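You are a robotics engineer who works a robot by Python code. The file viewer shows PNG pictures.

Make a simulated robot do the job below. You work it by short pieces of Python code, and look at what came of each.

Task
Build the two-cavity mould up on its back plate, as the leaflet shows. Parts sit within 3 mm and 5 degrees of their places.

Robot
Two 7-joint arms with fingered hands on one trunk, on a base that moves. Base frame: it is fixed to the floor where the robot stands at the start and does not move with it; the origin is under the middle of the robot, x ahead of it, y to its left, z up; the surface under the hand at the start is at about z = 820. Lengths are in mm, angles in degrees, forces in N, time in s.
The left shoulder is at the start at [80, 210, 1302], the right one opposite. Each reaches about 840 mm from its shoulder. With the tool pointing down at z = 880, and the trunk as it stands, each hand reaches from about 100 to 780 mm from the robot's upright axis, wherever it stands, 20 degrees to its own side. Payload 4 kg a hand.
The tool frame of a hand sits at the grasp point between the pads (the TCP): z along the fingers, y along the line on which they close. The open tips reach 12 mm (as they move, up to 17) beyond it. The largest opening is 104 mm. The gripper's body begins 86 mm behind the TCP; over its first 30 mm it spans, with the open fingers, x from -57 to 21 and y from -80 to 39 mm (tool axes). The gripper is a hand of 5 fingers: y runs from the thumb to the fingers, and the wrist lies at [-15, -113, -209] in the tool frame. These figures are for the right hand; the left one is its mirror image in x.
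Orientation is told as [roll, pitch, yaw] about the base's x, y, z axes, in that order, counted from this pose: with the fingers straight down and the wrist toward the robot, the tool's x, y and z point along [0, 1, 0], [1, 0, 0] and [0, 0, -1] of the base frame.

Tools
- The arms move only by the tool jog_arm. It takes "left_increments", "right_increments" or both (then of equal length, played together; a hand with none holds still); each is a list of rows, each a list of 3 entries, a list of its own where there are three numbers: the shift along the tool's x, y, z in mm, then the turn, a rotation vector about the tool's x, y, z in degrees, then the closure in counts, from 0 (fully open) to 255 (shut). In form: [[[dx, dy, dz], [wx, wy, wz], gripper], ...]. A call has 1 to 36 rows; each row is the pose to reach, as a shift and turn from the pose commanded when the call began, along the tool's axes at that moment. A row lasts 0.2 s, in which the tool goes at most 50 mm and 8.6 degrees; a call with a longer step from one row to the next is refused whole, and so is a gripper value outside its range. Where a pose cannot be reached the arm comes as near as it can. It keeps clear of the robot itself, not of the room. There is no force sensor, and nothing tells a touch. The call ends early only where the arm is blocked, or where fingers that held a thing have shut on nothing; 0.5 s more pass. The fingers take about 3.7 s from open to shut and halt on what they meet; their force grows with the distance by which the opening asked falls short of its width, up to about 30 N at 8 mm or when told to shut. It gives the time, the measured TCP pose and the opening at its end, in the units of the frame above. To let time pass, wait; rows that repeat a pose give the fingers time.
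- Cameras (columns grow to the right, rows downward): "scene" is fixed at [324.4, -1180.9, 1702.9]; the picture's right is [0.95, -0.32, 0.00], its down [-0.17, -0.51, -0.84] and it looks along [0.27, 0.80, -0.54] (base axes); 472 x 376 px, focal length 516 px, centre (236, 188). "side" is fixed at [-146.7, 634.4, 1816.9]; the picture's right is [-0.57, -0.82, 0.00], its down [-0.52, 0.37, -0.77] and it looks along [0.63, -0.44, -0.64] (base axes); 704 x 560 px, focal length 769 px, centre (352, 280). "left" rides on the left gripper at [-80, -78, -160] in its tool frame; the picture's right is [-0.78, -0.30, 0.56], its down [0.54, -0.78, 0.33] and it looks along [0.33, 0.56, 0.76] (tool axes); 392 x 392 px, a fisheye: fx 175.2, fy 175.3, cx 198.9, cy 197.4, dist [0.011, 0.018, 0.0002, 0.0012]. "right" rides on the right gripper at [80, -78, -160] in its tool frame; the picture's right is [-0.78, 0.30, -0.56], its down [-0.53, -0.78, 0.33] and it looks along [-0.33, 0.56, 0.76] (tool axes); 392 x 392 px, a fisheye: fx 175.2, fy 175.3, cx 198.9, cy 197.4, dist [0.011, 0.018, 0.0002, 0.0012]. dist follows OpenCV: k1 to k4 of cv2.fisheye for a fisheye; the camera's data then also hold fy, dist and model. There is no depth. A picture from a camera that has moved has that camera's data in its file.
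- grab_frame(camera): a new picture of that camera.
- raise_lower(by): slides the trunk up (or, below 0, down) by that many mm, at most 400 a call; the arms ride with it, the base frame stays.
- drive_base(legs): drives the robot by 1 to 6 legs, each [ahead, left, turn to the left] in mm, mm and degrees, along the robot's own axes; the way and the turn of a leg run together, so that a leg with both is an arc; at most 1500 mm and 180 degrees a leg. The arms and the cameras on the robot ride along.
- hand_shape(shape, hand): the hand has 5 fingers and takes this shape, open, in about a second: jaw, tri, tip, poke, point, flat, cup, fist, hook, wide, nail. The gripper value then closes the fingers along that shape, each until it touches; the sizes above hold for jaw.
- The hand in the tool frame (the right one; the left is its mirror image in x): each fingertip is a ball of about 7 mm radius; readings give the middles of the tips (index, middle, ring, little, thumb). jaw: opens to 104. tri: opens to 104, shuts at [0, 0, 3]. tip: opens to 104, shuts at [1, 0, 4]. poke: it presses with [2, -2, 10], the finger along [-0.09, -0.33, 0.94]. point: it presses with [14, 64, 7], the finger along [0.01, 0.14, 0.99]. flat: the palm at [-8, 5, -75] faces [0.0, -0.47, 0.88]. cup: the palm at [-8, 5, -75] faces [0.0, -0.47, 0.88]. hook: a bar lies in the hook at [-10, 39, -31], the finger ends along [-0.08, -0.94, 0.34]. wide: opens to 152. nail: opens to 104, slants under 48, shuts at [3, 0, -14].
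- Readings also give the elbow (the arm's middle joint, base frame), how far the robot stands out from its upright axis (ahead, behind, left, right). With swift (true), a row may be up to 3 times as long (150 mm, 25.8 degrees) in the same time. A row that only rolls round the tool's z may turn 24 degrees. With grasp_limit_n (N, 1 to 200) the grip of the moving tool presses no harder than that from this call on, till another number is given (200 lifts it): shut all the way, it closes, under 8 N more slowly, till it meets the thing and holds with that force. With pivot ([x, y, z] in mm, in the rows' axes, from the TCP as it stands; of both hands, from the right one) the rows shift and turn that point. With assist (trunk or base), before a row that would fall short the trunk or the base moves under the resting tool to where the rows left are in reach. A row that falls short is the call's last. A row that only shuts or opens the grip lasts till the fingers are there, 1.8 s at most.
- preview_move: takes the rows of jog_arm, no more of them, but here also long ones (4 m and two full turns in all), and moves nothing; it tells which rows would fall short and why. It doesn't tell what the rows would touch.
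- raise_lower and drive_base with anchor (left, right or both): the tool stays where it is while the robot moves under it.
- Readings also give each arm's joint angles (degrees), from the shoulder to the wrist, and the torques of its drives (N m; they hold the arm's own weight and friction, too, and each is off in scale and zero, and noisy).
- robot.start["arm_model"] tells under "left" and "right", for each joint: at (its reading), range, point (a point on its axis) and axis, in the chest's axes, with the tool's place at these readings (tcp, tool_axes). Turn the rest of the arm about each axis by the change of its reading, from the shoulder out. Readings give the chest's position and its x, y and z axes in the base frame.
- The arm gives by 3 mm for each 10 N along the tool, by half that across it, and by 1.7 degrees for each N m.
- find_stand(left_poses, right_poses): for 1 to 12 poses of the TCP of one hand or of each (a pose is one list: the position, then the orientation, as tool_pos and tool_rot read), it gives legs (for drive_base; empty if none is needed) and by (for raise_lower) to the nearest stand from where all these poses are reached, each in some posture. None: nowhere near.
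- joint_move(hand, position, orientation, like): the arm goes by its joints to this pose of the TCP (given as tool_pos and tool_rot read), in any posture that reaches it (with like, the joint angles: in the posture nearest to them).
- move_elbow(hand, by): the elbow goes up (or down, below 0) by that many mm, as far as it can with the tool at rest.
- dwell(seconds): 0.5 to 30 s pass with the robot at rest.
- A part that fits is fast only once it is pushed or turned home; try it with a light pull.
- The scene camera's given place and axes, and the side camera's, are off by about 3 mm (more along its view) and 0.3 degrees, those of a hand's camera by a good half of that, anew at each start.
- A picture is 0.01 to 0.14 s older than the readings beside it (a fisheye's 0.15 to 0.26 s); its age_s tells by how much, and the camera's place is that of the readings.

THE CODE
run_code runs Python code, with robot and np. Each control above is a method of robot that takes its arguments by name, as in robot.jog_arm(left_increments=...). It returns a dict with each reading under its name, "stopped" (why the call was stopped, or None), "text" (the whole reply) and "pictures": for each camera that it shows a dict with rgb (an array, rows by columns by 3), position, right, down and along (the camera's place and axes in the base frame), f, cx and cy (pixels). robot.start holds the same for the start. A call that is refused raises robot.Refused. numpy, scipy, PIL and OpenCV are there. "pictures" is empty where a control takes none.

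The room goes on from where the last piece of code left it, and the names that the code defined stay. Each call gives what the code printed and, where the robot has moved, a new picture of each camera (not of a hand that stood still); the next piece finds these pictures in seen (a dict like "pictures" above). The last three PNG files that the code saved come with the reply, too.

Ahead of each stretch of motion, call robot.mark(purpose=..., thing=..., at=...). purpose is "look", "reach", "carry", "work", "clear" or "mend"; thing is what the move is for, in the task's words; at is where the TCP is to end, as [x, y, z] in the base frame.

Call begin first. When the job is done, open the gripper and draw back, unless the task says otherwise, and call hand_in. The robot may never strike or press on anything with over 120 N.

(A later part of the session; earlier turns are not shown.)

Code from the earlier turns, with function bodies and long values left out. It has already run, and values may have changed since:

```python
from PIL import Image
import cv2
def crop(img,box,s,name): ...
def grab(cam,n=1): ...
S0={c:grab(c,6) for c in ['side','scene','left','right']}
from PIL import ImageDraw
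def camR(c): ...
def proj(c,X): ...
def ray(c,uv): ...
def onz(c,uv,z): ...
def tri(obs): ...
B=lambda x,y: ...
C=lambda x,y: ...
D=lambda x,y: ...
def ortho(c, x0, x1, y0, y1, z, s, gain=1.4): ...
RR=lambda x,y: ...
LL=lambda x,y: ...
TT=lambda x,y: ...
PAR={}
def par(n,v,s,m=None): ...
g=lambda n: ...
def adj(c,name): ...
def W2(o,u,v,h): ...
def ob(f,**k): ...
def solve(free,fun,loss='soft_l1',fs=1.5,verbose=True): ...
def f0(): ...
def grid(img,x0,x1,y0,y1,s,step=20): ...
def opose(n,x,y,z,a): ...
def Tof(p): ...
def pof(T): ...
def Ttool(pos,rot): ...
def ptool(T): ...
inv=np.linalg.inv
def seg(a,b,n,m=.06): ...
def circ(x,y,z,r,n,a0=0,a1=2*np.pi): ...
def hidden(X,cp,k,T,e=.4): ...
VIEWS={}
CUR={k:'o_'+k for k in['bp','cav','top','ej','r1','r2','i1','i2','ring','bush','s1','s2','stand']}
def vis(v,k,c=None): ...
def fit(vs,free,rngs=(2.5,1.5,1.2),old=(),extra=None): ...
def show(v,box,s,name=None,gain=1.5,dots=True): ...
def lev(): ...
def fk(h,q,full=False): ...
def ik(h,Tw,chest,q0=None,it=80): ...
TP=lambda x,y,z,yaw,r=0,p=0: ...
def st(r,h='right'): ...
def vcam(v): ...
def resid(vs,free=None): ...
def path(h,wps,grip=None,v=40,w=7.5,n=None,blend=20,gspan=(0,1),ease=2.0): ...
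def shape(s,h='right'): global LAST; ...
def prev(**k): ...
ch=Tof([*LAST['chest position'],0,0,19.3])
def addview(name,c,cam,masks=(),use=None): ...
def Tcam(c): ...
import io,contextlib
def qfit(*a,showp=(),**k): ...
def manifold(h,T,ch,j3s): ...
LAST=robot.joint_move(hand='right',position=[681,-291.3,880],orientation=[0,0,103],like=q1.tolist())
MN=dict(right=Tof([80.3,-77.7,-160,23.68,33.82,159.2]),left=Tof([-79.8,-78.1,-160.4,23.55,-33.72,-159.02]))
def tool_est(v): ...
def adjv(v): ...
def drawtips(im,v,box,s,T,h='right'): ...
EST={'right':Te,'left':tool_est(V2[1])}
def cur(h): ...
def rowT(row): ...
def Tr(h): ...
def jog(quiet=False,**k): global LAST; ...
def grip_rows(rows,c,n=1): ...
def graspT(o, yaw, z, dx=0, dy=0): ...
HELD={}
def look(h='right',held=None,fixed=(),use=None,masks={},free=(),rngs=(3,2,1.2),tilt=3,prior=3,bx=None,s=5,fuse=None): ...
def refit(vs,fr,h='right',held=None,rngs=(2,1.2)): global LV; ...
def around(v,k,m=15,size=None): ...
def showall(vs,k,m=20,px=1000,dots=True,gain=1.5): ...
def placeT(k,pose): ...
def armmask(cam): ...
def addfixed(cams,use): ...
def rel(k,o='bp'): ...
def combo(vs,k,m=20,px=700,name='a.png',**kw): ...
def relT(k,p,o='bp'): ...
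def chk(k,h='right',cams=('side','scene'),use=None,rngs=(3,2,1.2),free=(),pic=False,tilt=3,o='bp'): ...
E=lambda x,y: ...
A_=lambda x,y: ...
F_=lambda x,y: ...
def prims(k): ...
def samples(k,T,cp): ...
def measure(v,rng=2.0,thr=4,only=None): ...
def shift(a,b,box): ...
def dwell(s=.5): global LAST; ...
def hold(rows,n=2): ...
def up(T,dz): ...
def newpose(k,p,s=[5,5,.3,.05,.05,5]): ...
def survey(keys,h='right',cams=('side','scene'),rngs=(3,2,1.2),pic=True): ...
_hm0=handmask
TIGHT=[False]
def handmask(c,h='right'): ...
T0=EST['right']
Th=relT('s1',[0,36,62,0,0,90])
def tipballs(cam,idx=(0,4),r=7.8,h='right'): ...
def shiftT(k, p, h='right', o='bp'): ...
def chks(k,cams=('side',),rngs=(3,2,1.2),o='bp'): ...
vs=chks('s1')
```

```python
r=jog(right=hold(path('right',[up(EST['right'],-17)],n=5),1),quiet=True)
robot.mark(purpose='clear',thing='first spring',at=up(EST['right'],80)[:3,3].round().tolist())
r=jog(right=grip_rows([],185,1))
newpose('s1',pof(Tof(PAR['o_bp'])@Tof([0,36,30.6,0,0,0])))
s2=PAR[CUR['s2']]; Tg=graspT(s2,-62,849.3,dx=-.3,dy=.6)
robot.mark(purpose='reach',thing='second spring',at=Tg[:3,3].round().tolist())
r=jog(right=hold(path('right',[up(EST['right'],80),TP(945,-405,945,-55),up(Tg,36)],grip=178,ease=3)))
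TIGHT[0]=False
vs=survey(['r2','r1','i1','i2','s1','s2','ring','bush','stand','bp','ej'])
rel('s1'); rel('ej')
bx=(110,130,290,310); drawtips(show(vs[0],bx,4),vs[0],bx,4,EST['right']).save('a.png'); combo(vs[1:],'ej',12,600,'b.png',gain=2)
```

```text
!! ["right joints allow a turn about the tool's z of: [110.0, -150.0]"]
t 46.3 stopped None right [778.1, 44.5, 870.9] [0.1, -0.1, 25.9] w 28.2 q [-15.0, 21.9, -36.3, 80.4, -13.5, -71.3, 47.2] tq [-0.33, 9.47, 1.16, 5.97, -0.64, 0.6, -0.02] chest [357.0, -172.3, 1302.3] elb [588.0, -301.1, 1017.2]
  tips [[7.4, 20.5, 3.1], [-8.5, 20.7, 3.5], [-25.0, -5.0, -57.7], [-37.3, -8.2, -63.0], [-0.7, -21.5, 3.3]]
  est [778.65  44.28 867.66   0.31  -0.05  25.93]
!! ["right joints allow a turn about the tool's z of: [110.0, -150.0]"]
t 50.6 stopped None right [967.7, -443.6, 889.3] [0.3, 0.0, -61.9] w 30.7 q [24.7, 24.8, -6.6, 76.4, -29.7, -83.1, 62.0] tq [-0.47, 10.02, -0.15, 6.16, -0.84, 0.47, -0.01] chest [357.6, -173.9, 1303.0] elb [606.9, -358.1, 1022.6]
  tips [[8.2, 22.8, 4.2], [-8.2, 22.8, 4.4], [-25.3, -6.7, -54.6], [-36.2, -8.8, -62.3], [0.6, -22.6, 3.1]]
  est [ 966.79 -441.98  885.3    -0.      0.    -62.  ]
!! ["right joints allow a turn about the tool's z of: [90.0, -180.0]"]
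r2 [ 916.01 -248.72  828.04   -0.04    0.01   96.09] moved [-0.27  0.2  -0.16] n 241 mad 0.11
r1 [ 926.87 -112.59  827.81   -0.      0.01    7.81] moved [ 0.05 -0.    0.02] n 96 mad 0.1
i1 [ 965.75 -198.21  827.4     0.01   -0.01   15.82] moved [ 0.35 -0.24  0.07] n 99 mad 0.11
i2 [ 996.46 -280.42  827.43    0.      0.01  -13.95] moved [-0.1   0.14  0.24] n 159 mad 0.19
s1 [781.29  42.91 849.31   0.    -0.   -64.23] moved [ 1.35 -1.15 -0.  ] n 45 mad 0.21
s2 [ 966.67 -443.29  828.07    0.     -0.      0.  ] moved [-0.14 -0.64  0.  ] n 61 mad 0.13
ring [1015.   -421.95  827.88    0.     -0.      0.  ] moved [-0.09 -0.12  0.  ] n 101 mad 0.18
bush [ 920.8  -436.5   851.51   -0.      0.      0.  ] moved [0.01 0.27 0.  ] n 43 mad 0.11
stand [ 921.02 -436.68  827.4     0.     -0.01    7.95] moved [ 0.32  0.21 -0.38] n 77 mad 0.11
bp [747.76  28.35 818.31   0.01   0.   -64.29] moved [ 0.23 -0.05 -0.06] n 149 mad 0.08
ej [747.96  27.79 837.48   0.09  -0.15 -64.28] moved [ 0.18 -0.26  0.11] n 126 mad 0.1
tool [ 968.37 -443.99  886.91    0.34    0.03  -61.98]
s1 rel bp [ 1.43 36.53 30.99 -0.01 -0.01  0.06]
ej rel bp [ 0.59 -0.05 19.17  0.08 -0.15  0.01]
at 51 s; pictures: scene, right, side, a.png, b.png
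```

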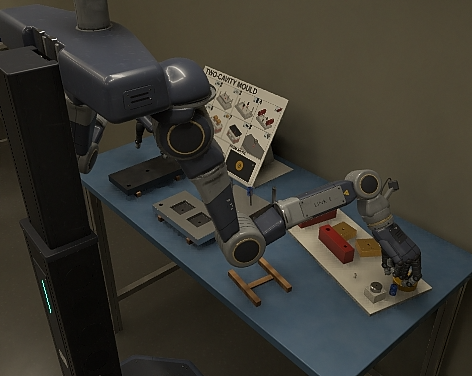

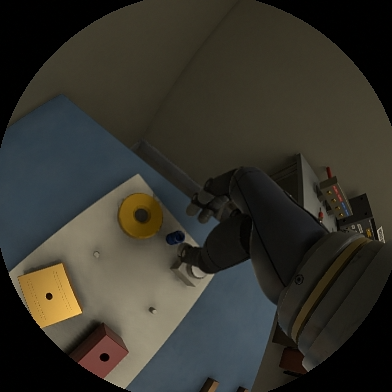

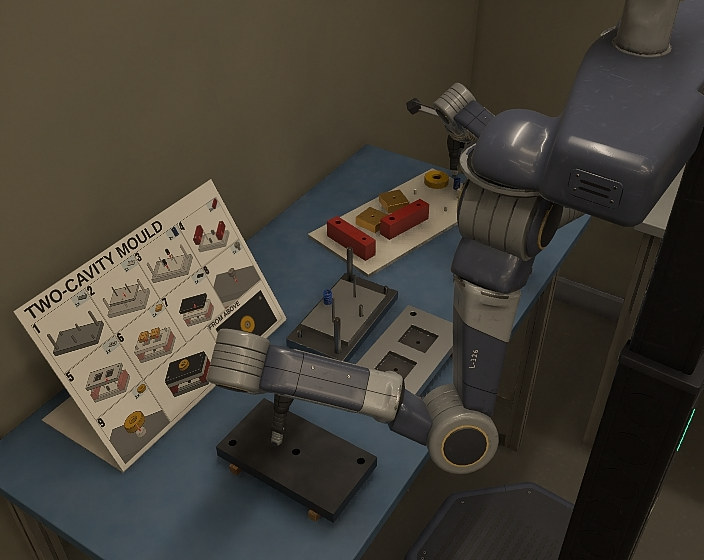

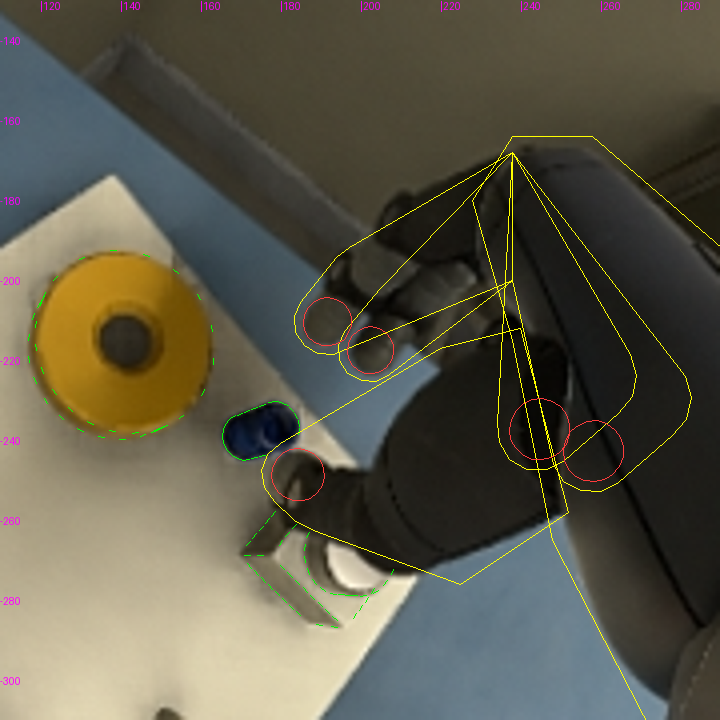

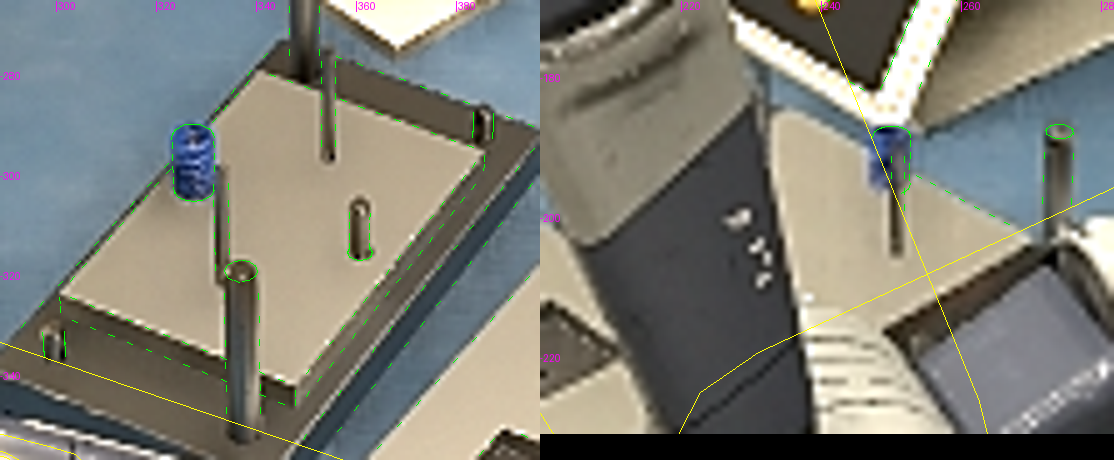

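```python
CUR['bp']='o_bp'; CUR['ej']='o_ej_17'
s2=PAR[CUR['s2']]; Tg=graspT(s2,-62,850.3,dx=-.3,dy=.9)
r=jog(right=grip_rows(hold(path('right',[up(Tg,20),Tg],n=6,grip=190),1),255,2),grasp_limit_n=7)
TIGHT[0]=True
HELD['s2']=Tof([-.6,1.5,20.2,180,0,90])
Th=relT('s2',[0,-36,61,0,0,64.23-52]); print(ptool(Th)); T0=EST['right']
robot.mark(purpose='carry',thing='second spring',at=up(Th,-30)[:3,3].round().tolist())
rr=hold(path('right',[up(T0,45),TP(935,-385,950,-60),up(Th,52),Th],ease=3))
tx=robot.preview_move(right_increments=rr)['text']; print(tx)
assert 'every row' in tx and LAST['right_grip_width']>5
r=jog(right=rr)
vs=chks('s2',cams=('side','scene'),rngs=(4,2,1.2))
```

```text
t 54.0 stopped None right [966.0, -443.8, 851.1] [-0.1, -0.5, -61.9] w 5.7 q [24.3, 23.1, -6.8, 71.4, -31.0, -77.7, 65.7] tq [-0.22, 9.44, 0.06, 5.76, -0.69, 0.29, -0.05] chest [357.5, -173.8, 1303.0] elb [599.3, -355.9, 1019.6]
  tips [[9.5, 6.6, 4.8], [-8.9, 9.5, 3.8], [-25.2, -6.1, -61.8], [-36.1, -8.1, -66.5], [-0.5, -14.3, 3.2]]
  est [ 966.51 -442.36  850.3     0.      0.    -62.  ]
!! ["right joints allow a turn about the tool's z of: [80.0, -160.0]"]
[714.65  14.31 899.5    0.    -0.   -52.  ]
every row is in reach
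right fingertips at the last pose, as now bent (base frame): [[726.0, 15.0, 894.0], [713.0, 1.0, 895.0], [690.0, 5.0, 961.0], [681.0, -1.0, 966.0], [705.0, 26.0, 896.0]]
t 58.8 stopped None right [713.0, 16.1, 900.4] [-0.1, -0.1, -52.0] w 5.7 q [-76.9, 42.9, 44.7, 61.0, -64.4, -105.1, 103.9] tq [-0.7, 11.12, -2.19, 4.76, -0.81, -0.28, -0.07] chest [357.0, -170.2, 1301.2] elb [462.8, -152.2, 1070.5]
  tips [[9.8, 8.3, 5.4], [-9.8, 8.4, 4.4], [-25.4, -3.8, -66.7], [-37.0, -5.3, -69.9], [0.7, -14.4, 3.3]]
  est [714.65  14.31 899.5    0.    -0.   -52.  ]
!! ["right joints allow a turn about the tool's z of: [70.0, -300.0]"]
o_s2_48 [712.75  15.73 875.99   1.2    1.78 -52.  ] +- [0.22 0.28 0.25 0.93 1.16 3.  ]
right48 809 mad px 0.19
side48 19 mad px 0.08
scene48 19 mad px 0.12
tool est [713.69  15.45 898.78  -0.37   0.19 -51.96] was [714.65  14.31 899.5    0.    -0.   -52.  ]
s2 in tool [  -0.42   -0.72   22.79 -178.43   -1.6    90.03]
s2 rel bp [ -3.7  -36.82  57.69   1.2    1.78  12.23]
at 59 s; pictures: scene, right, side, a.png
```

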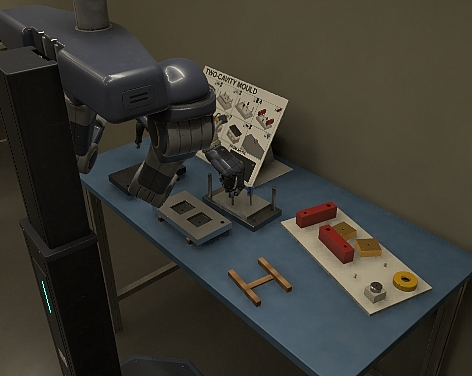

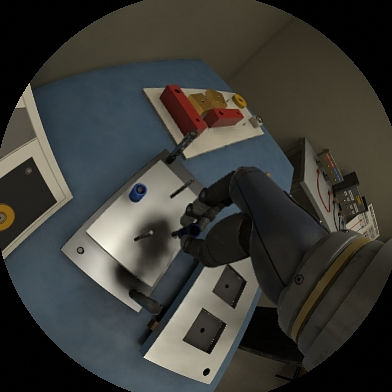

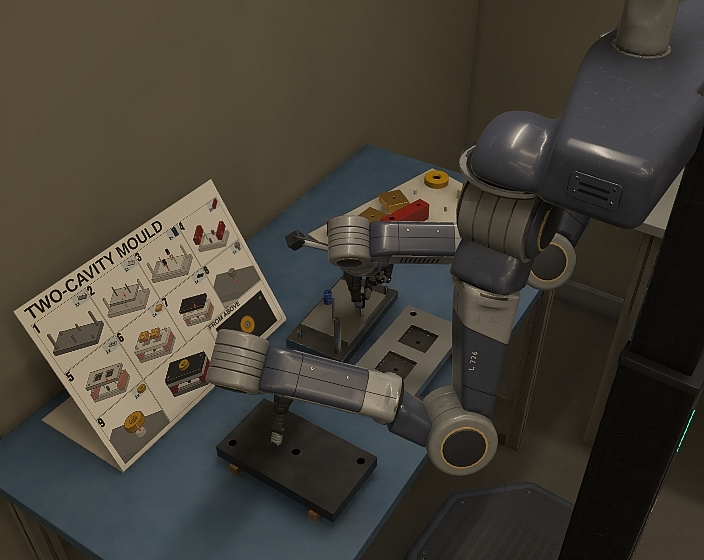

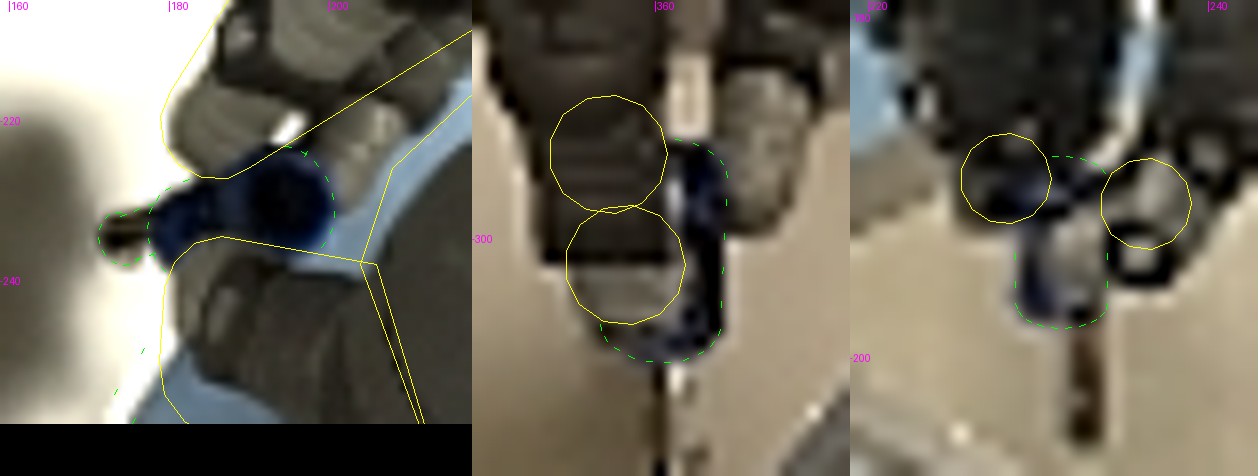

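```python
r=jog(right=hold(path('right',[shiftT('s2',[0,-36,57]),shiftT('s2',[0,-36,49])],n=8,blend=1.5)))
vs=chks('s2',cams=('side','scene')); show(vs[0],(40,120,260,392),4,'b.png')
```

```text
t 60.9 stopped None right [715.7, 12.6, 890.3] [-0.1, -0.1, -52.0] w 5.2 q [-76.4, 42.2, 44.9, 60.3, -63.9, -104.0, 104.5] tq [-0.2, 11.9, -2.24, 4.84, -0.87, -0.22, -0.04] chest [357.0, -170.2, 1301.2] elb [467.3, -157.1, 1070.2]
  tips [[9.8, 8.3, 5.4], [-9.2, 10.1, 3.5], [-25.4, -3.8, -66.7], [-37.0, -5.3, -69.9], [-0.2, -12.3, 3.2]]
  est [716.04  12.48 890.09  -0.37   0.19 -51.96]
!! ["right joints allow a turn about the tool's z of: [70.0, -300.0]"]
o_s2_49 [715.23  12.99 866.89  -1.12   1.82 -51.84] +- [0.23 0.32 0.25 0.89 1.28 3.  ]
right49 792 mad px 0.18
side49 19 mad px 0.29
scene49 20 mad px 0.11
tool est [716.69  12.67 889.92  -0.35   0.16 -51.95] was [716.04  12.48 890.09  -0.37   0.19 -51.96]
s2 in tool [ -0.81  -1.08  23.04 179.23  -1.66  89.88]
s2 rel bp [ -0.15 -35.78  48.59  -1.12   1.82  12.39]
at 61 s; pictures: scene, right, side, a.png, b.png
```

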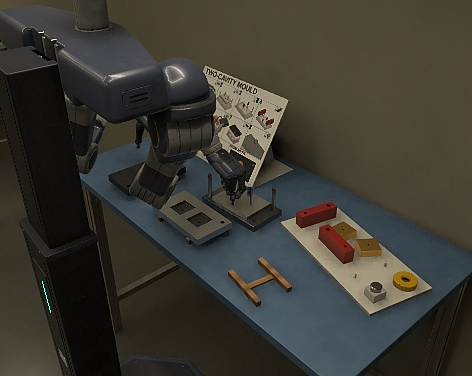

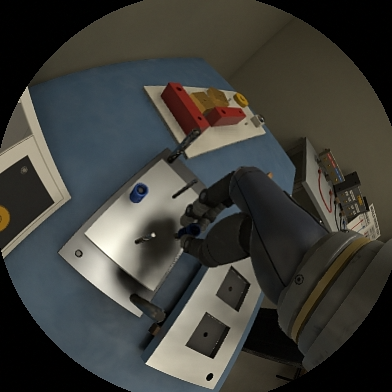

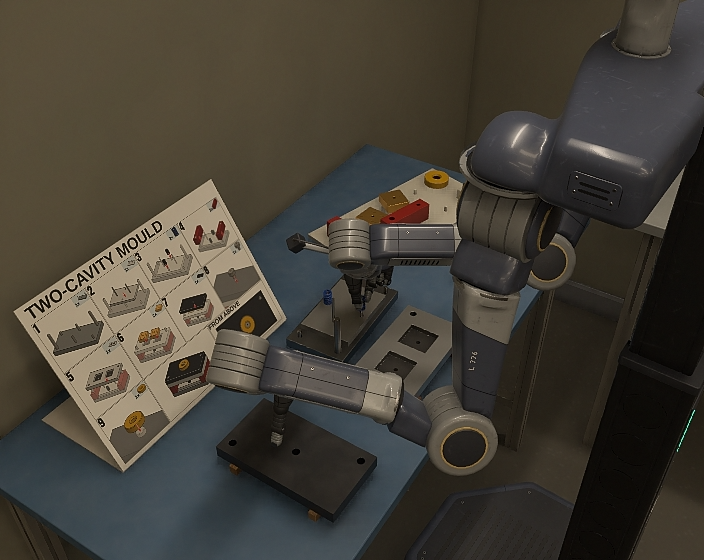

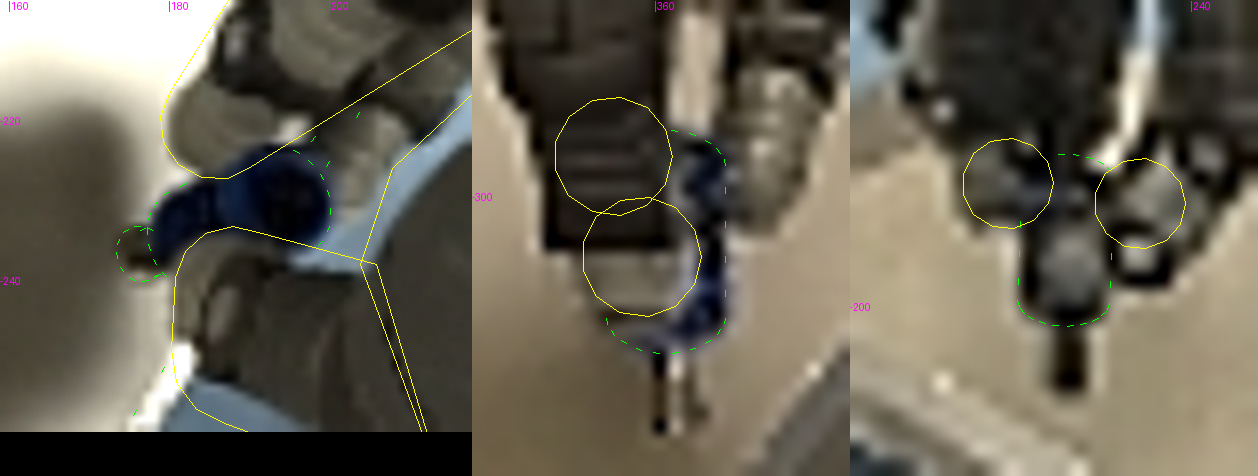

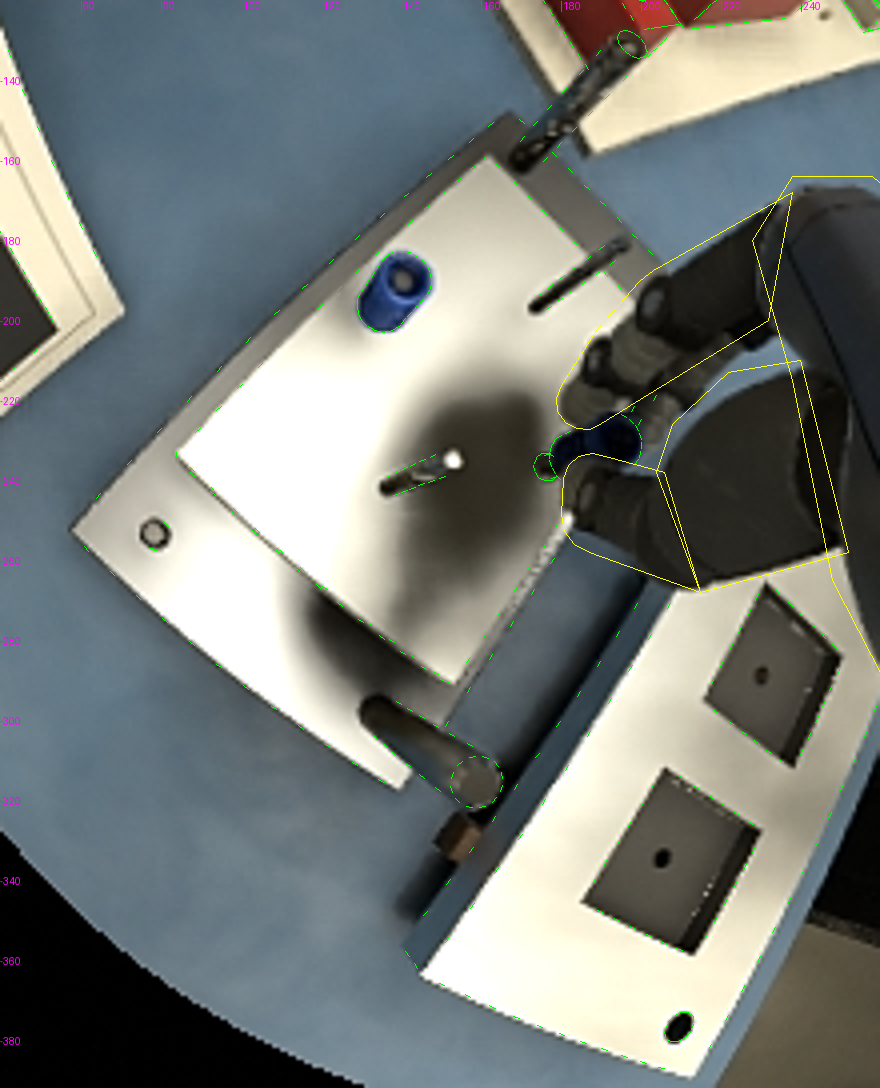

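```python
r=jog(right=hold(path('right',[up(EST['right'],-18.3)],n=5),1),quiet=True)
robot.mark(purpose='clear',thing='second spring',at=up(EST['right'],72)[:3,3].round().tolist())
r=jog(right=grip_rows([],190,1),quiet=True)
r=jog(right=hold(path('right',[up(EST['right'],72)],n=6),1))
newpose('s2',pof(Tof(PAR['o_bp'])@Tof([0,-36,30.6,0,0,0]))); TIGHT[0]=False
vs=survey(['r2','r1','s1','s2']); rel('s1'); rel('s2')
def toolplane(v,T,x=0,s=4,gain=2.5):
    ys=np.arange(-90,90,1/s); zs=np.arange(-110,25,1/s); Z,Y=np.meshgrid(zs,ys,indexing='ij'); X=np.stack([Y*0+x,Y,Z],-1)@T[:3,:3].T+T[:3,3]
    uv=(proj(vcam(v),X)-.5).astype(np.float32); im=Image.fromarray(np.clip(cv2.remap(v['c']['f32'],uv[...,0],uv[...,1],cv2.INTER_CUBIC)*gain,0,255).astype(np.uint8)); d=ImageDraw.Draw(im)
    for y in range(-80,90,20):
        d.text(((y+90)*s,0),str(y),fill=(255,0,255))
        for z in range(-100,25,20): d.point(((y+90)*s,(z+110)*s),fill=(0,255,0)); d.ellipse([(y+90)*s-1,(z+110)*s-1,(y+90)*s+1,(z+110)*s+1],fill=(0,255,0)); d.text((0,(z+110)*s),str(z),fill=(255,0,255))
    return im
o=Image.new('RGB',(1440,540)); o.paste(toolplane(VIEWS['scene0'],Ttool(robot.start['right_tool_pos'],robot.start['right_tool_rot'])),(0,0)); o.paste(toolplane(VIEWS['side33'],tool_est(VIEWS['right33'])),(720,0)); o.save('a.png')
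for p in[(937,-111,860,-82),(937,-111,890,-82),(880,-90,950,-75),(798,-51,958,-64),(798,-51,870,-64)]: print(ik('right',TP(*p),ch,LAST['right_joint angles']))
```

```text
!! ["right joints allow a turn about the tool's z of: [70.0, -290.0]"]
!! ["right joints allow a turn about the tool's z of: [70.0, -290.0]"]
t 65.7 stopped None right [716.7, 13.7, 944.8] [-0.2, 0.0, -52.0] w 27.8 q [-78.6, 46.4, 47.1, 66.6, -69.9, -108.3, 97.1] tq [-0.28, 11.38, -2.53, 4.11, -0.83, -0.09, 0.0] chest [356.1, -170.5, 1302.7] elb [457.1, -141.8, 1085.8]
  tips [[9.0, 19.8, 4.2], [-9.2, 20.0, 4.3], [-24.9, -7.0, -56.0], [-35.5, -8.0, -62.7], [-0.2, -21.1, 2.8]]
  est [716.69  12.67 943.62  -0.35   0.16 -51.95]
!! ["right joints allow a turn about the tool's z of: [80.0, -310.0]"]
r2 [ 916.26 -248.86  827.88   -0.05   -0.     95.98] moved [ 0.26 -0.13 -0.11] n 197 mad 0.1
r1 [ 926.87 -112.75  828.11    0.01    0.01    7.85] moved [-0.   -0.16  0.04] n 194 mad 0.1
s1 [780.76  43.11 849.83   0.     0.   -64.23] moved [-0.53  0.2   0.  ] n 80 mad 0.2
s2 [715.64  11.78 849.99   0.01   0.   -64.23] moved [ 0.54 -0.98  0.  ] n 84 mad 0.2
tool [717.29  12.53 945.21  -0.32   0.19 -51.95]
s1 rel bp [ 1.2  36.32 31.52 -0.    0.    0.  ]
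s2 rel bp [  1.12 -35.94  31.69   0.     0.     0.  ]
(array([-31.57,  60.09,  59.02,  22.36, -84.58, -89.63, 118.14]), np.float64(5.147743444100219e-05), array([ 648.91, -136.83, 1143.97]))
(array([-35.53,  61.9 ,  64.7 ,  29.83, -89.42, -91.16, 112.95]), np.float64(0.00014090000888775464), array([ 636.66, -121.94, 1153.62]))
(array([-56.02,  65.28,  77.63,  55.26, -99.56, -90.54,  97.95]), np.float64(0.0002013540535042522), array([ 550.99,  -78.6 , 1172.88]))
(array([-75.17,  64.22,  81.55,  68.26, -99.99, -89.34,  92.51]), np.float64(0.0003048114088301622), array([ 460.61,  -78.98, 1168.79]))
(array([-71.34,  52.77,  76.68,  57.68, -88.39, -87.19, 102.18]), np.float64(0.000660041495735209), array([ 479.35, -109.67, 1116.76]))
at 66 s; pictures: scene, right, side, a.png
```

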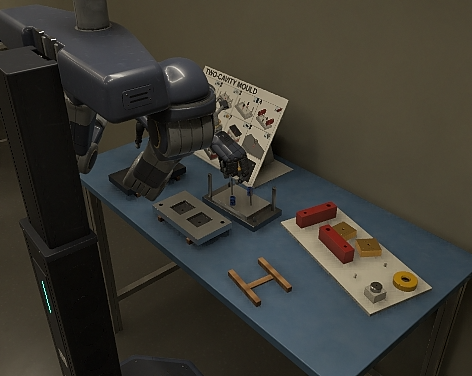

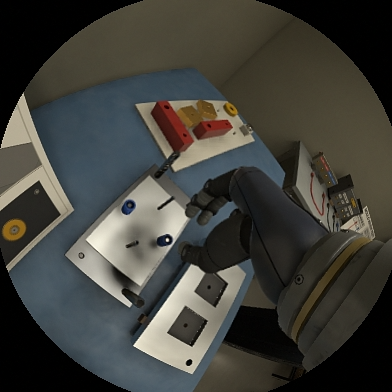

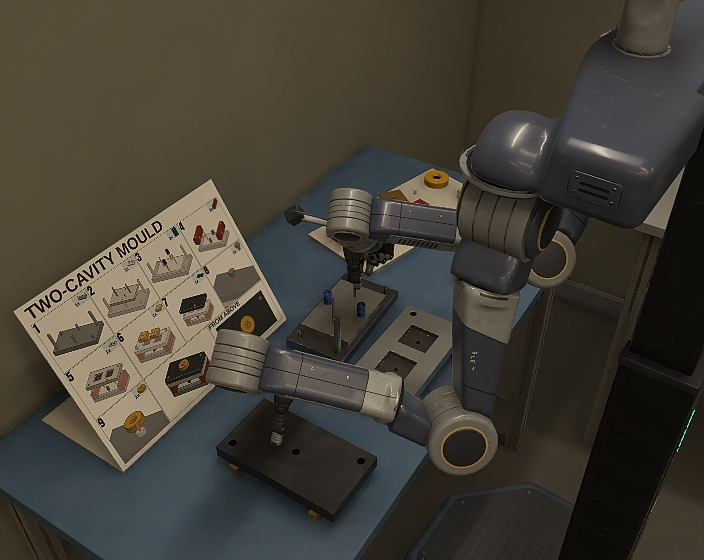

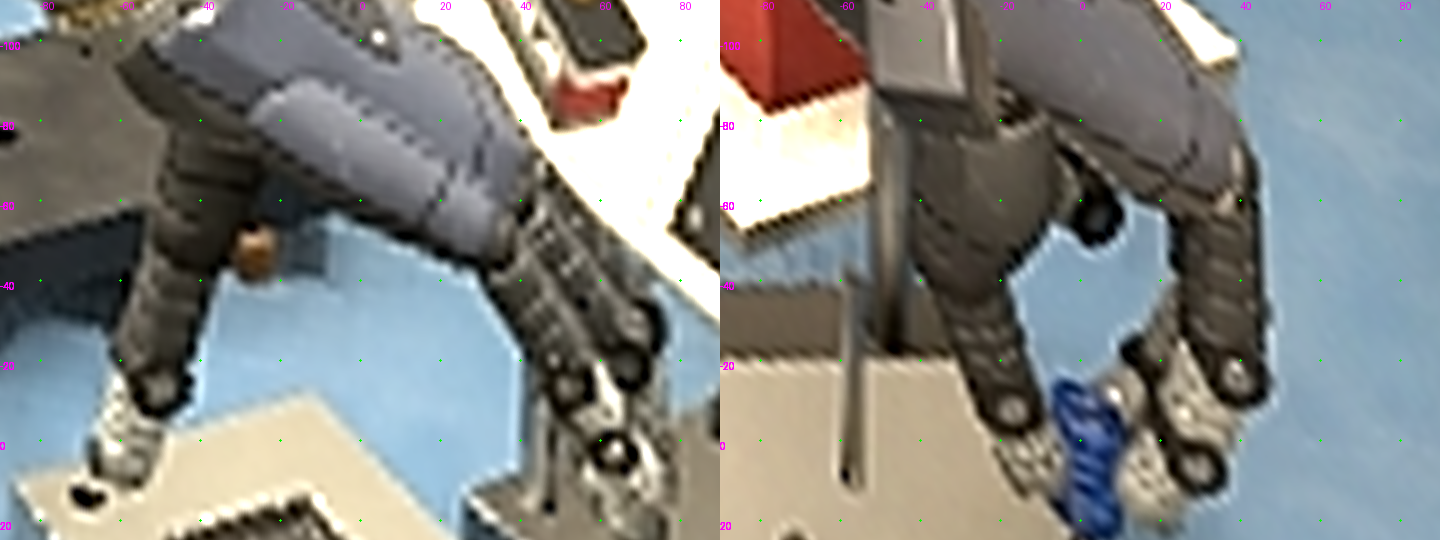

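```python
def ok(**k):
    tx=robot.preview_move(**{a+'_increments':b for a,b in k.items()})['text']
    if 'every row' not in tx: print(tx); raise RuntimeError('not in reach')
    return True
r1=PAR[CUR['r1']]; Tg=graspT(r1,r1[5]-90,860,dx=-6)
rr=hold(path('right',[TP(890,-95,945,-77),up(Tg,32)],grip=125,n=11))
ok(right=path('right',[TP(890,-95,945,-77),up(Tg,32),Tg]))
robot.mark(purpose='reach',thing='first red riser',at=Tg[:3,3].round().tolist())
shape('jaw')
r=jog(right=hold(path('right',[TP(890,-95,945,-77),up(Tg,32)],grip=125,n=11)))
vs=survey(['r1']); print(pof(inv(EST['right'])@Tof(PAR[CUR['r1']])))
```

```text
t 66.6 stopped None right [716.7, 13.6, 944.6] [-0.2, 0.0, -52.0] w 97.9 q [-78.6, 46.4, 47.1, 66.6, -69.9, -108.3, 97.2] tq [-0.17, 11.73, -2.61, 4.41, -0.98, -0.09, -0.07] chest [356.1, -170.5, 1302.7] elb [456.2, -142.1, 1082.7]
  tips [[5.7, 57.5, 3.7], [-11.4, 58.2, 3.7], [-28.1, 54.9, 0.4], [-44.3, 47.3, -14.1], [0.4, -58.5, 2.4]]
t 69.8 stopped None right [930.0, -113.1, 892.9] [0.2, -0.3, -82.3] w 53.6 q [-35.4, 57.8, 51.4, 34.0, -76.6, -95.4, 111.9] tq [-0.67, 14.97, -2.31, 4.02, -0.85, -0.38, 0.02] chest [358.0, -172.7, 1302.3] elb [629.3, -135.4, 1129.7]
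  tips [[5.4, 34.7, 4.0], [-11.7, 33.7, 3.9], [-27.1, 34.4, 0.2], [-41.6, 35.7, -12.4], [0.6, -34.5, 3.0]]
  est [ 932.81 -111.93  892.      0.      0.    -82.15]
!! ["right joints allow a turn about the tool's z of: [20.0, -230.0]"]
r1 [ 927.07 -112.67  827.84    0.      0.01    7.61] moved [ 0.2   0.08 -0.24] n 190 mad 0.1
tool [ 932.94 -114.86  890.45   -0.16   -0.32  -82.4 ]
[  -5.35   -3.3    62.61 -179.68    0.16   -0.01]
at 70 s; pictures: scene, right, side
```

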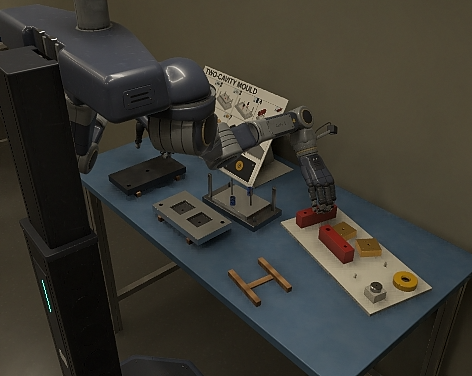

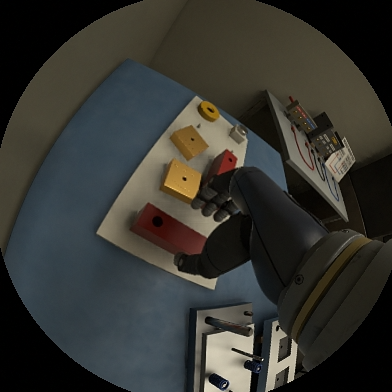

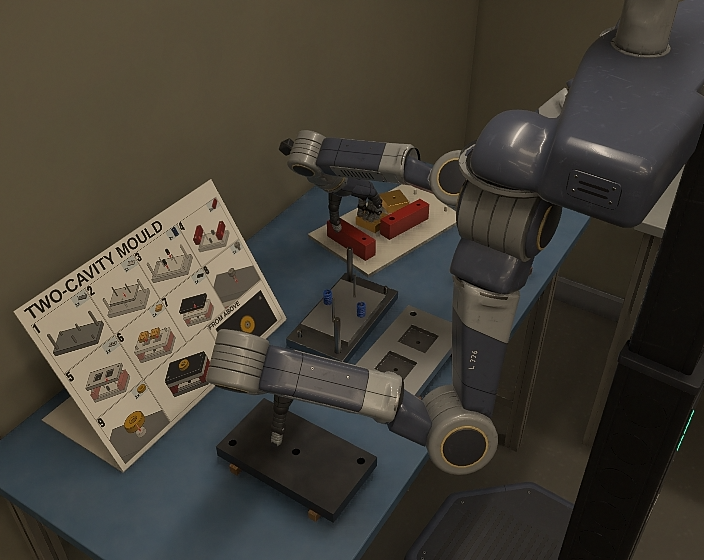

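```python
r1=PAR[CUR['r1']]; Tg=graspT(r1,r1[5]-90,861,dx=-6)
r=jog(right=grip_rows(hold(path('right',[Tg],n=5,grip=148),1),255,2),grasp_limit_n=22)
assert 22<LAST['right_grip_width']<33
HELD['r1']=inv(EST['right'])@Tof(r1)
vs=look(held='r1')
Th=relT('r1',[93,0,105,0,0,90]); T0=EST['right']
robot.mark(purpose='carry',thing='first red riser',at=up(Th,-86)[:3,3].round().tolist())
r=jog(right=hold(path('right',[up(T0,50),TP(880,-92,975,-75),up(Th,16),Th],v=32,ease=3,blend=14)))
vs=chk('r1',rngs=(5,3,2,1.2),use=['r1','bp','ej'],pic=True)
```

```text
t 72.5 stopped None right [932.2, -109.5, 863.5] [0.1, -0.1, -82.1] w 23.8 q [-32.9, 57.6, 50.9, 26.8, -76.1, -91.9, 116.9] tq [-0.44, 14.62, -1.81, 4.54, -0.89, -0.37, -0.01] chest [358.0, -172.6, 1302.3] elb [639.7, -144.1, 1130.3]
  tips [[5.5, 20.2, 4.4], [-11.1, 18.8, 4.3], [-28.0, 19.1, 0.5], [-43.7, 16.8, -12.6], [0.7, -20.4, 2.6]]
  est [ 933.01 -111.88  861.      0.      0.    -82.39]
!! ["right joints allow a turn about the tool's z of: [10.0, -220.0]"]
v_right58 [-2.32 -2.66  1.5   0.03 -0.12  0.01] +- [0.2  0.18 0.1  0.03 0.04 0.02]
o_r1_58 [ 926.64 -110.22  828.77   -0.07    0.79    5.17] +- [0.24 0.46 1.09 0.42 0.42 0.38]
right58 540 mad px 0.21
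tool est [ 932.87 -110.14  860.93    0.01    0.09  -82.2 ] was [ 933.01 -111.88  861.      0.      0.    -82.39]
r1 in tool [ -6.18  -0.71  32.16 179.84  -0.8    2.63]
t 75.1 stopped None right [790.6, -52.5, 956.2] [1.3, 0.0, -61.7] w 22.3 q [-71.3, 47.4, 54.6, 72.4, -75.7, -104.0, 91.6] tq [-0.12, 11.97, -3.46, 5.0, -1.26, 0.11, 0.02] chest [355.8, -170.4, 1302.4] elb [483.1, -132.4, 1088.6]
  tips [[5.5, 20.2, 4.4], [-10.7, 19.7, 4.6], [-27.0, 19.5, 1.2], [-42.9, 16.0, -12.4], [0.2, -19.3, 3.1]]
  est [793.36 -53.31 955.54   0.81   0.12 -61.6 ]
!! ["right joints allow a turn about the tool's z of: [90.0, -310.0]"]
o_r1_59 [787.3  -55.38 921.79   0.49  -1.25  25.2 ] +- [0.14 0.17 0.14 0.29 0.16 0.16]
right59 791 mad px 0.11
side59 291 mad px 0.1
scene59 286 mad px 0.1
tool est [791.95 -53.72 955.83   0.85  -0.22 -61.87] was [793.36 -53.31 955.54   0.81   0.12 -61.6 ]
r1 in tool [  -5.4    -0.86   33.96 -179.34    0.38    2.93]
r1 rel bp [ 92.75  -0.6  103.49   0.49  -1.24  89.44]
at 75 s; pictures: scene, right, side, a.png
```

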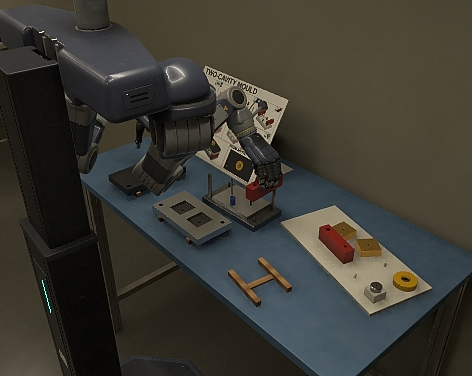

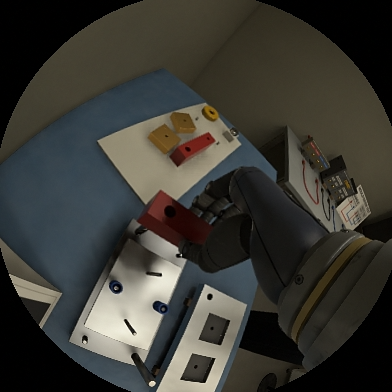

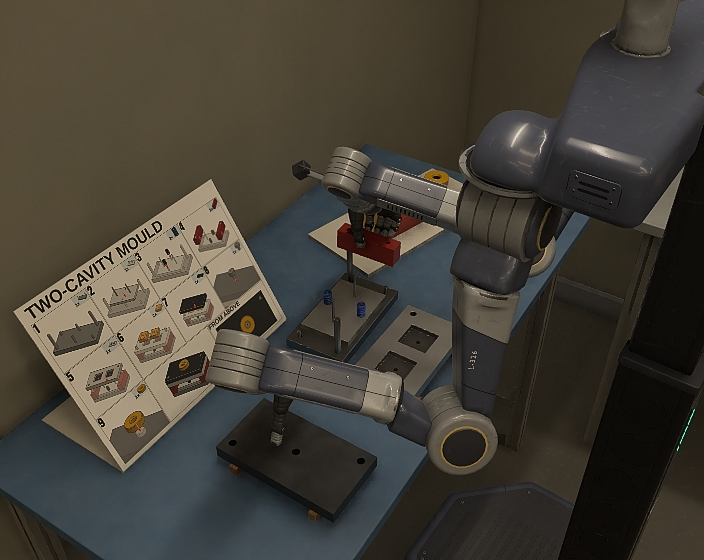

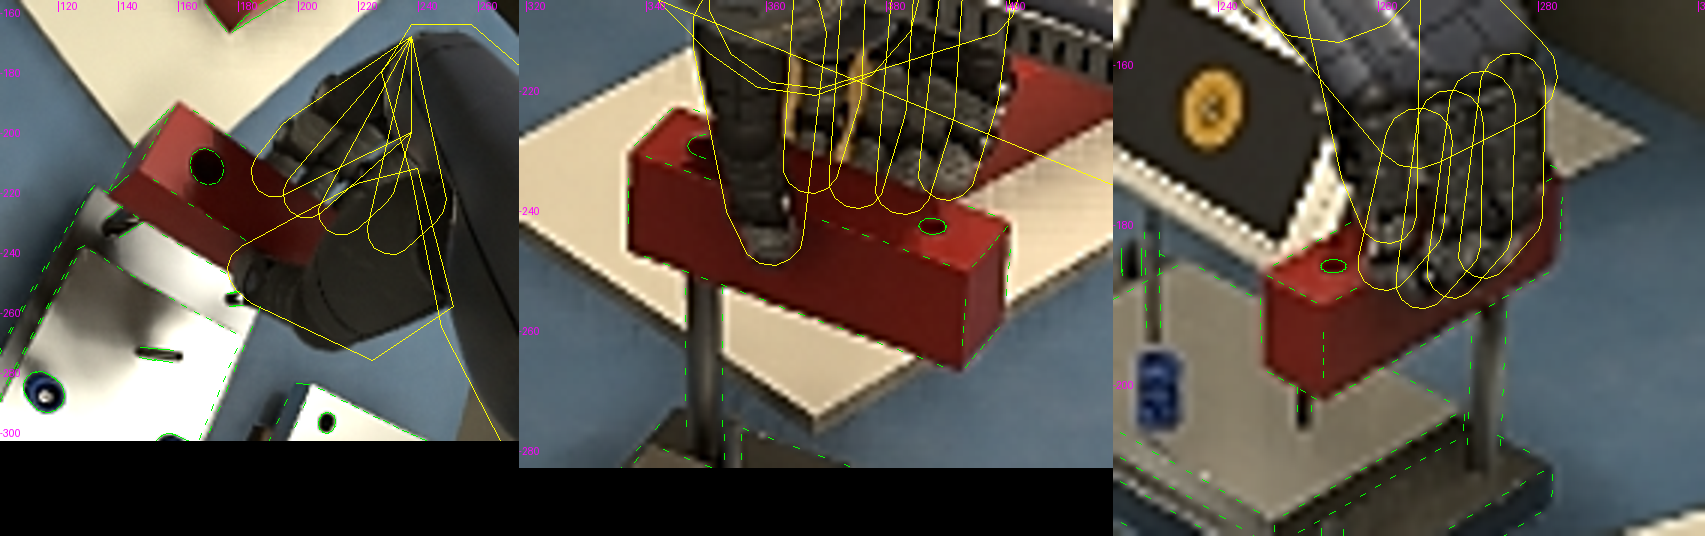

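```python
r=jog(right=hold(path('right',[relT('r1',[93,0,100.5,0,0,90]),relT('r1',[93,0,91,0,0,90])],n=7,blend=2)))
vs=chk('r1',use=['r1','bp','ej'])
```

```text
t 77.0 stopped None right [793.5, -53.2, 944.0] [0.0, -0.3, -60.9] w 22.3 q [-70.3, 46.8, 54.8, 70.2, -74.9, -103.0, 91.7] tq [-0.12, 12.84, -3.66, 4.96, -1.34, 0.14, -0.01] chest [355.9, -170.5, 1302.4] elb [484.0, -134.9, 1086.9]
  tips [[5.5, 20.2, 4.4], [-10.7, 19.7, 4.6], [-27.0, 19.5, 1.2], [-42.9, 16.0, -12.4], [0.2, -19.3, 3.1]]
  est [793.12 -53.06 943.23  -0.41  -0.64 -61.3 ]
!! ["right joints allow a turn about the tool's z of: [90.0, -190.0]"]
o_r1_60 [788.81 -55.83 908.55   0.46  -0.22  26.53] +- [0.14 0.15 0.13 0.27 0.16 0.16]
right60 763 mad px 0.12
side60 289 mad px 0.1
scene60 280 mad px 0.1
tool est [794.04 -53.26 942.56  -0.15  -0.2  -60.93] was [793.12 -53.06 943.23  -0.41  -0.64 -61.3 ]
r1 in tool [  -5.73   -0.42   34.02 -179.34    0.37    2.53]
r1 rel bp [93.8   0.57 90.24  0.46 -0.22 90.77]
at 77 s; pictures: scene, right, side
```

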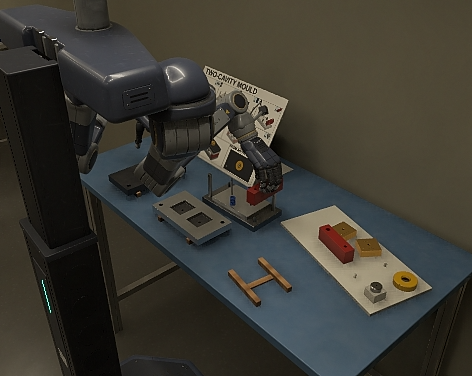

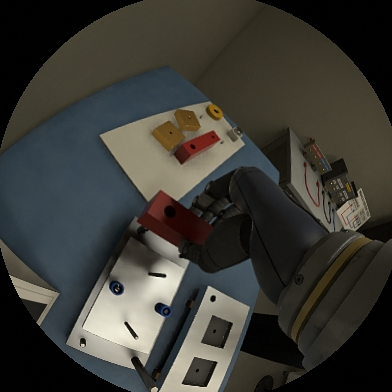

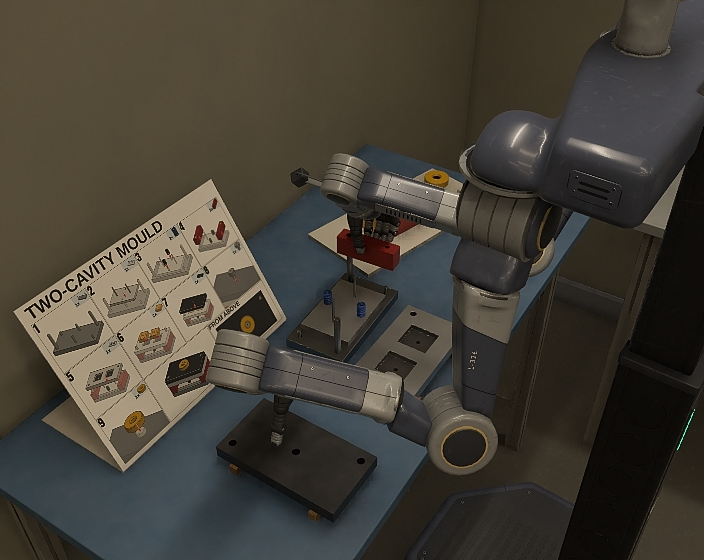

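```python
r=jog(right=hold(path('right',[relT('r1',[93.2,.15,82,.1,0,90.15]),relT('r1',[93.2,.15,37,.1,0,90.15])],n=9,blend=4)))
vs=chk('r1',use=['r1','bp','ej'])
```

```text
t 79.5 stopped None right [794.5, -52.0, 889.8] [-0.4, -0.8, -61.6] w 22.5 q [-69.0, 43.8, 55.9, 62.7, -72.1, -98.4, 99.3] tq [-1.06, 12.99, -3.42, 5.0, -1.01, -0.19, -0.11] chest [356.2, -170.7, 1302.4] elb [490.8, -143.8, 1078.8]
  tips [[5.5, 20.2, 4.4], [-10.7, 19.7, 4.6], [-27.0, 19.5, 1.2], [-42.9, 16.0, -12.4], [-0.4, -19.7, 3.0]]
  est [793.46 -52.71 889.29  -0.39  -0.55 -61.55]
!! ["right joints allow a turn about the tool's z of: [80.0, -300.0]"]
o_r1_61 [788.38 -55.45 854.71  -0.84  -0.33  25.77] +- [0.14 0.16 0.15 0.29 0.18 0.15]
right61 676 mad px 0.12
side61 257 mad px 0.1
scene61 250 mad px 0.12
tool est [793.66 -52.39 888.34  -0.51  -0.75 -61.61] was [793.46 -52.71 889.29  -0.39  -0.55 -61.55]
r1 in tool [ -5.8   -0.26  33.68 179.94   0.81   2.62]
r1 rel bp [93.27  0.34 36.41 -0.83 -0.33 90.01]
at 79 s; pictures: scene, right, side
```

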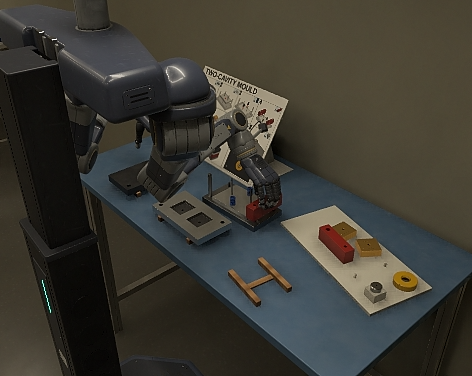

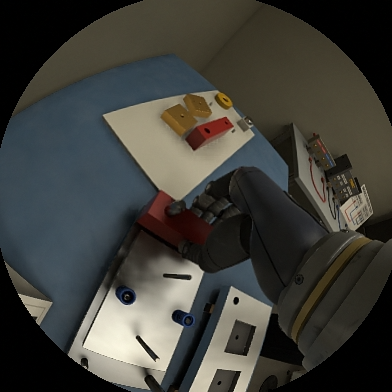

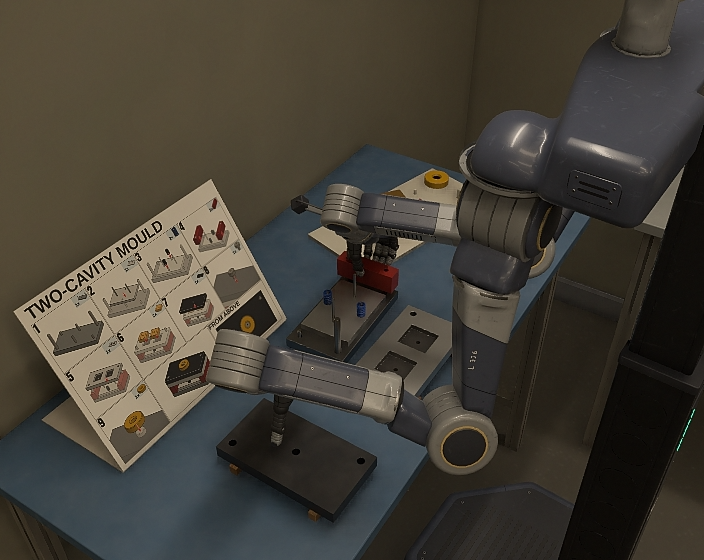

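```python
r=jog(right=hold(path('right',[shiftT('r1',[93.1,.1,17.2])],n=6)))
vs=chk('r1',use=['r1','bp','ej'])
```

```text
t 81.1 stopped None right [793.2, -52.4, 872.0] [-0.3, -0.9, -61.6] w 22.5 q [-68.8, 43.5, 57.5, 60.2, -72.4, -96.0, 101.3] tq [-0.86, 12.04, -2.72, 3.71, -0.37, -0.22, -0.14] chest [356.5, -170.2, 1302.2] elb [486.4, -145.9, 1074.4]
  tips [[5.5, 20.2, 4.4], [-11.2, 18.9, 3.5], [-27.0, 18.7, -0.2], [-42.9, 16.0, -12.4], [-0.4, -19.7, 3.0]]
  est [793.37 -52.33 869.13  -0.51  -0.75 -61.61]
!! ["right joints allow a turn about the tool's z of: [70.0, -290.0]"]
o_r1_62 [788.32 -55.04 838.18  -0.61  -0.36  25.83] +- [0.16 0.2  0.18 0.36 0.2  0.17]
right62 660 mad px 0.11
side62 237 mad px 0.1
scene62 242 mad px 0.14
tool est [793.68 -52.44 871.64  -0.49  -0.72 -61.6 ] was [793.37 -52.33 869.13  -0.51  -0.75 -61.61]
r1 in tool [  -5.67   -0.69   33.5  -179.87    0.81    2.57]
r1 rel bp [92.88  0.46 19.87 -0.6  -0.35 90.06]
at 81 s; pictures: scene, right, side
```

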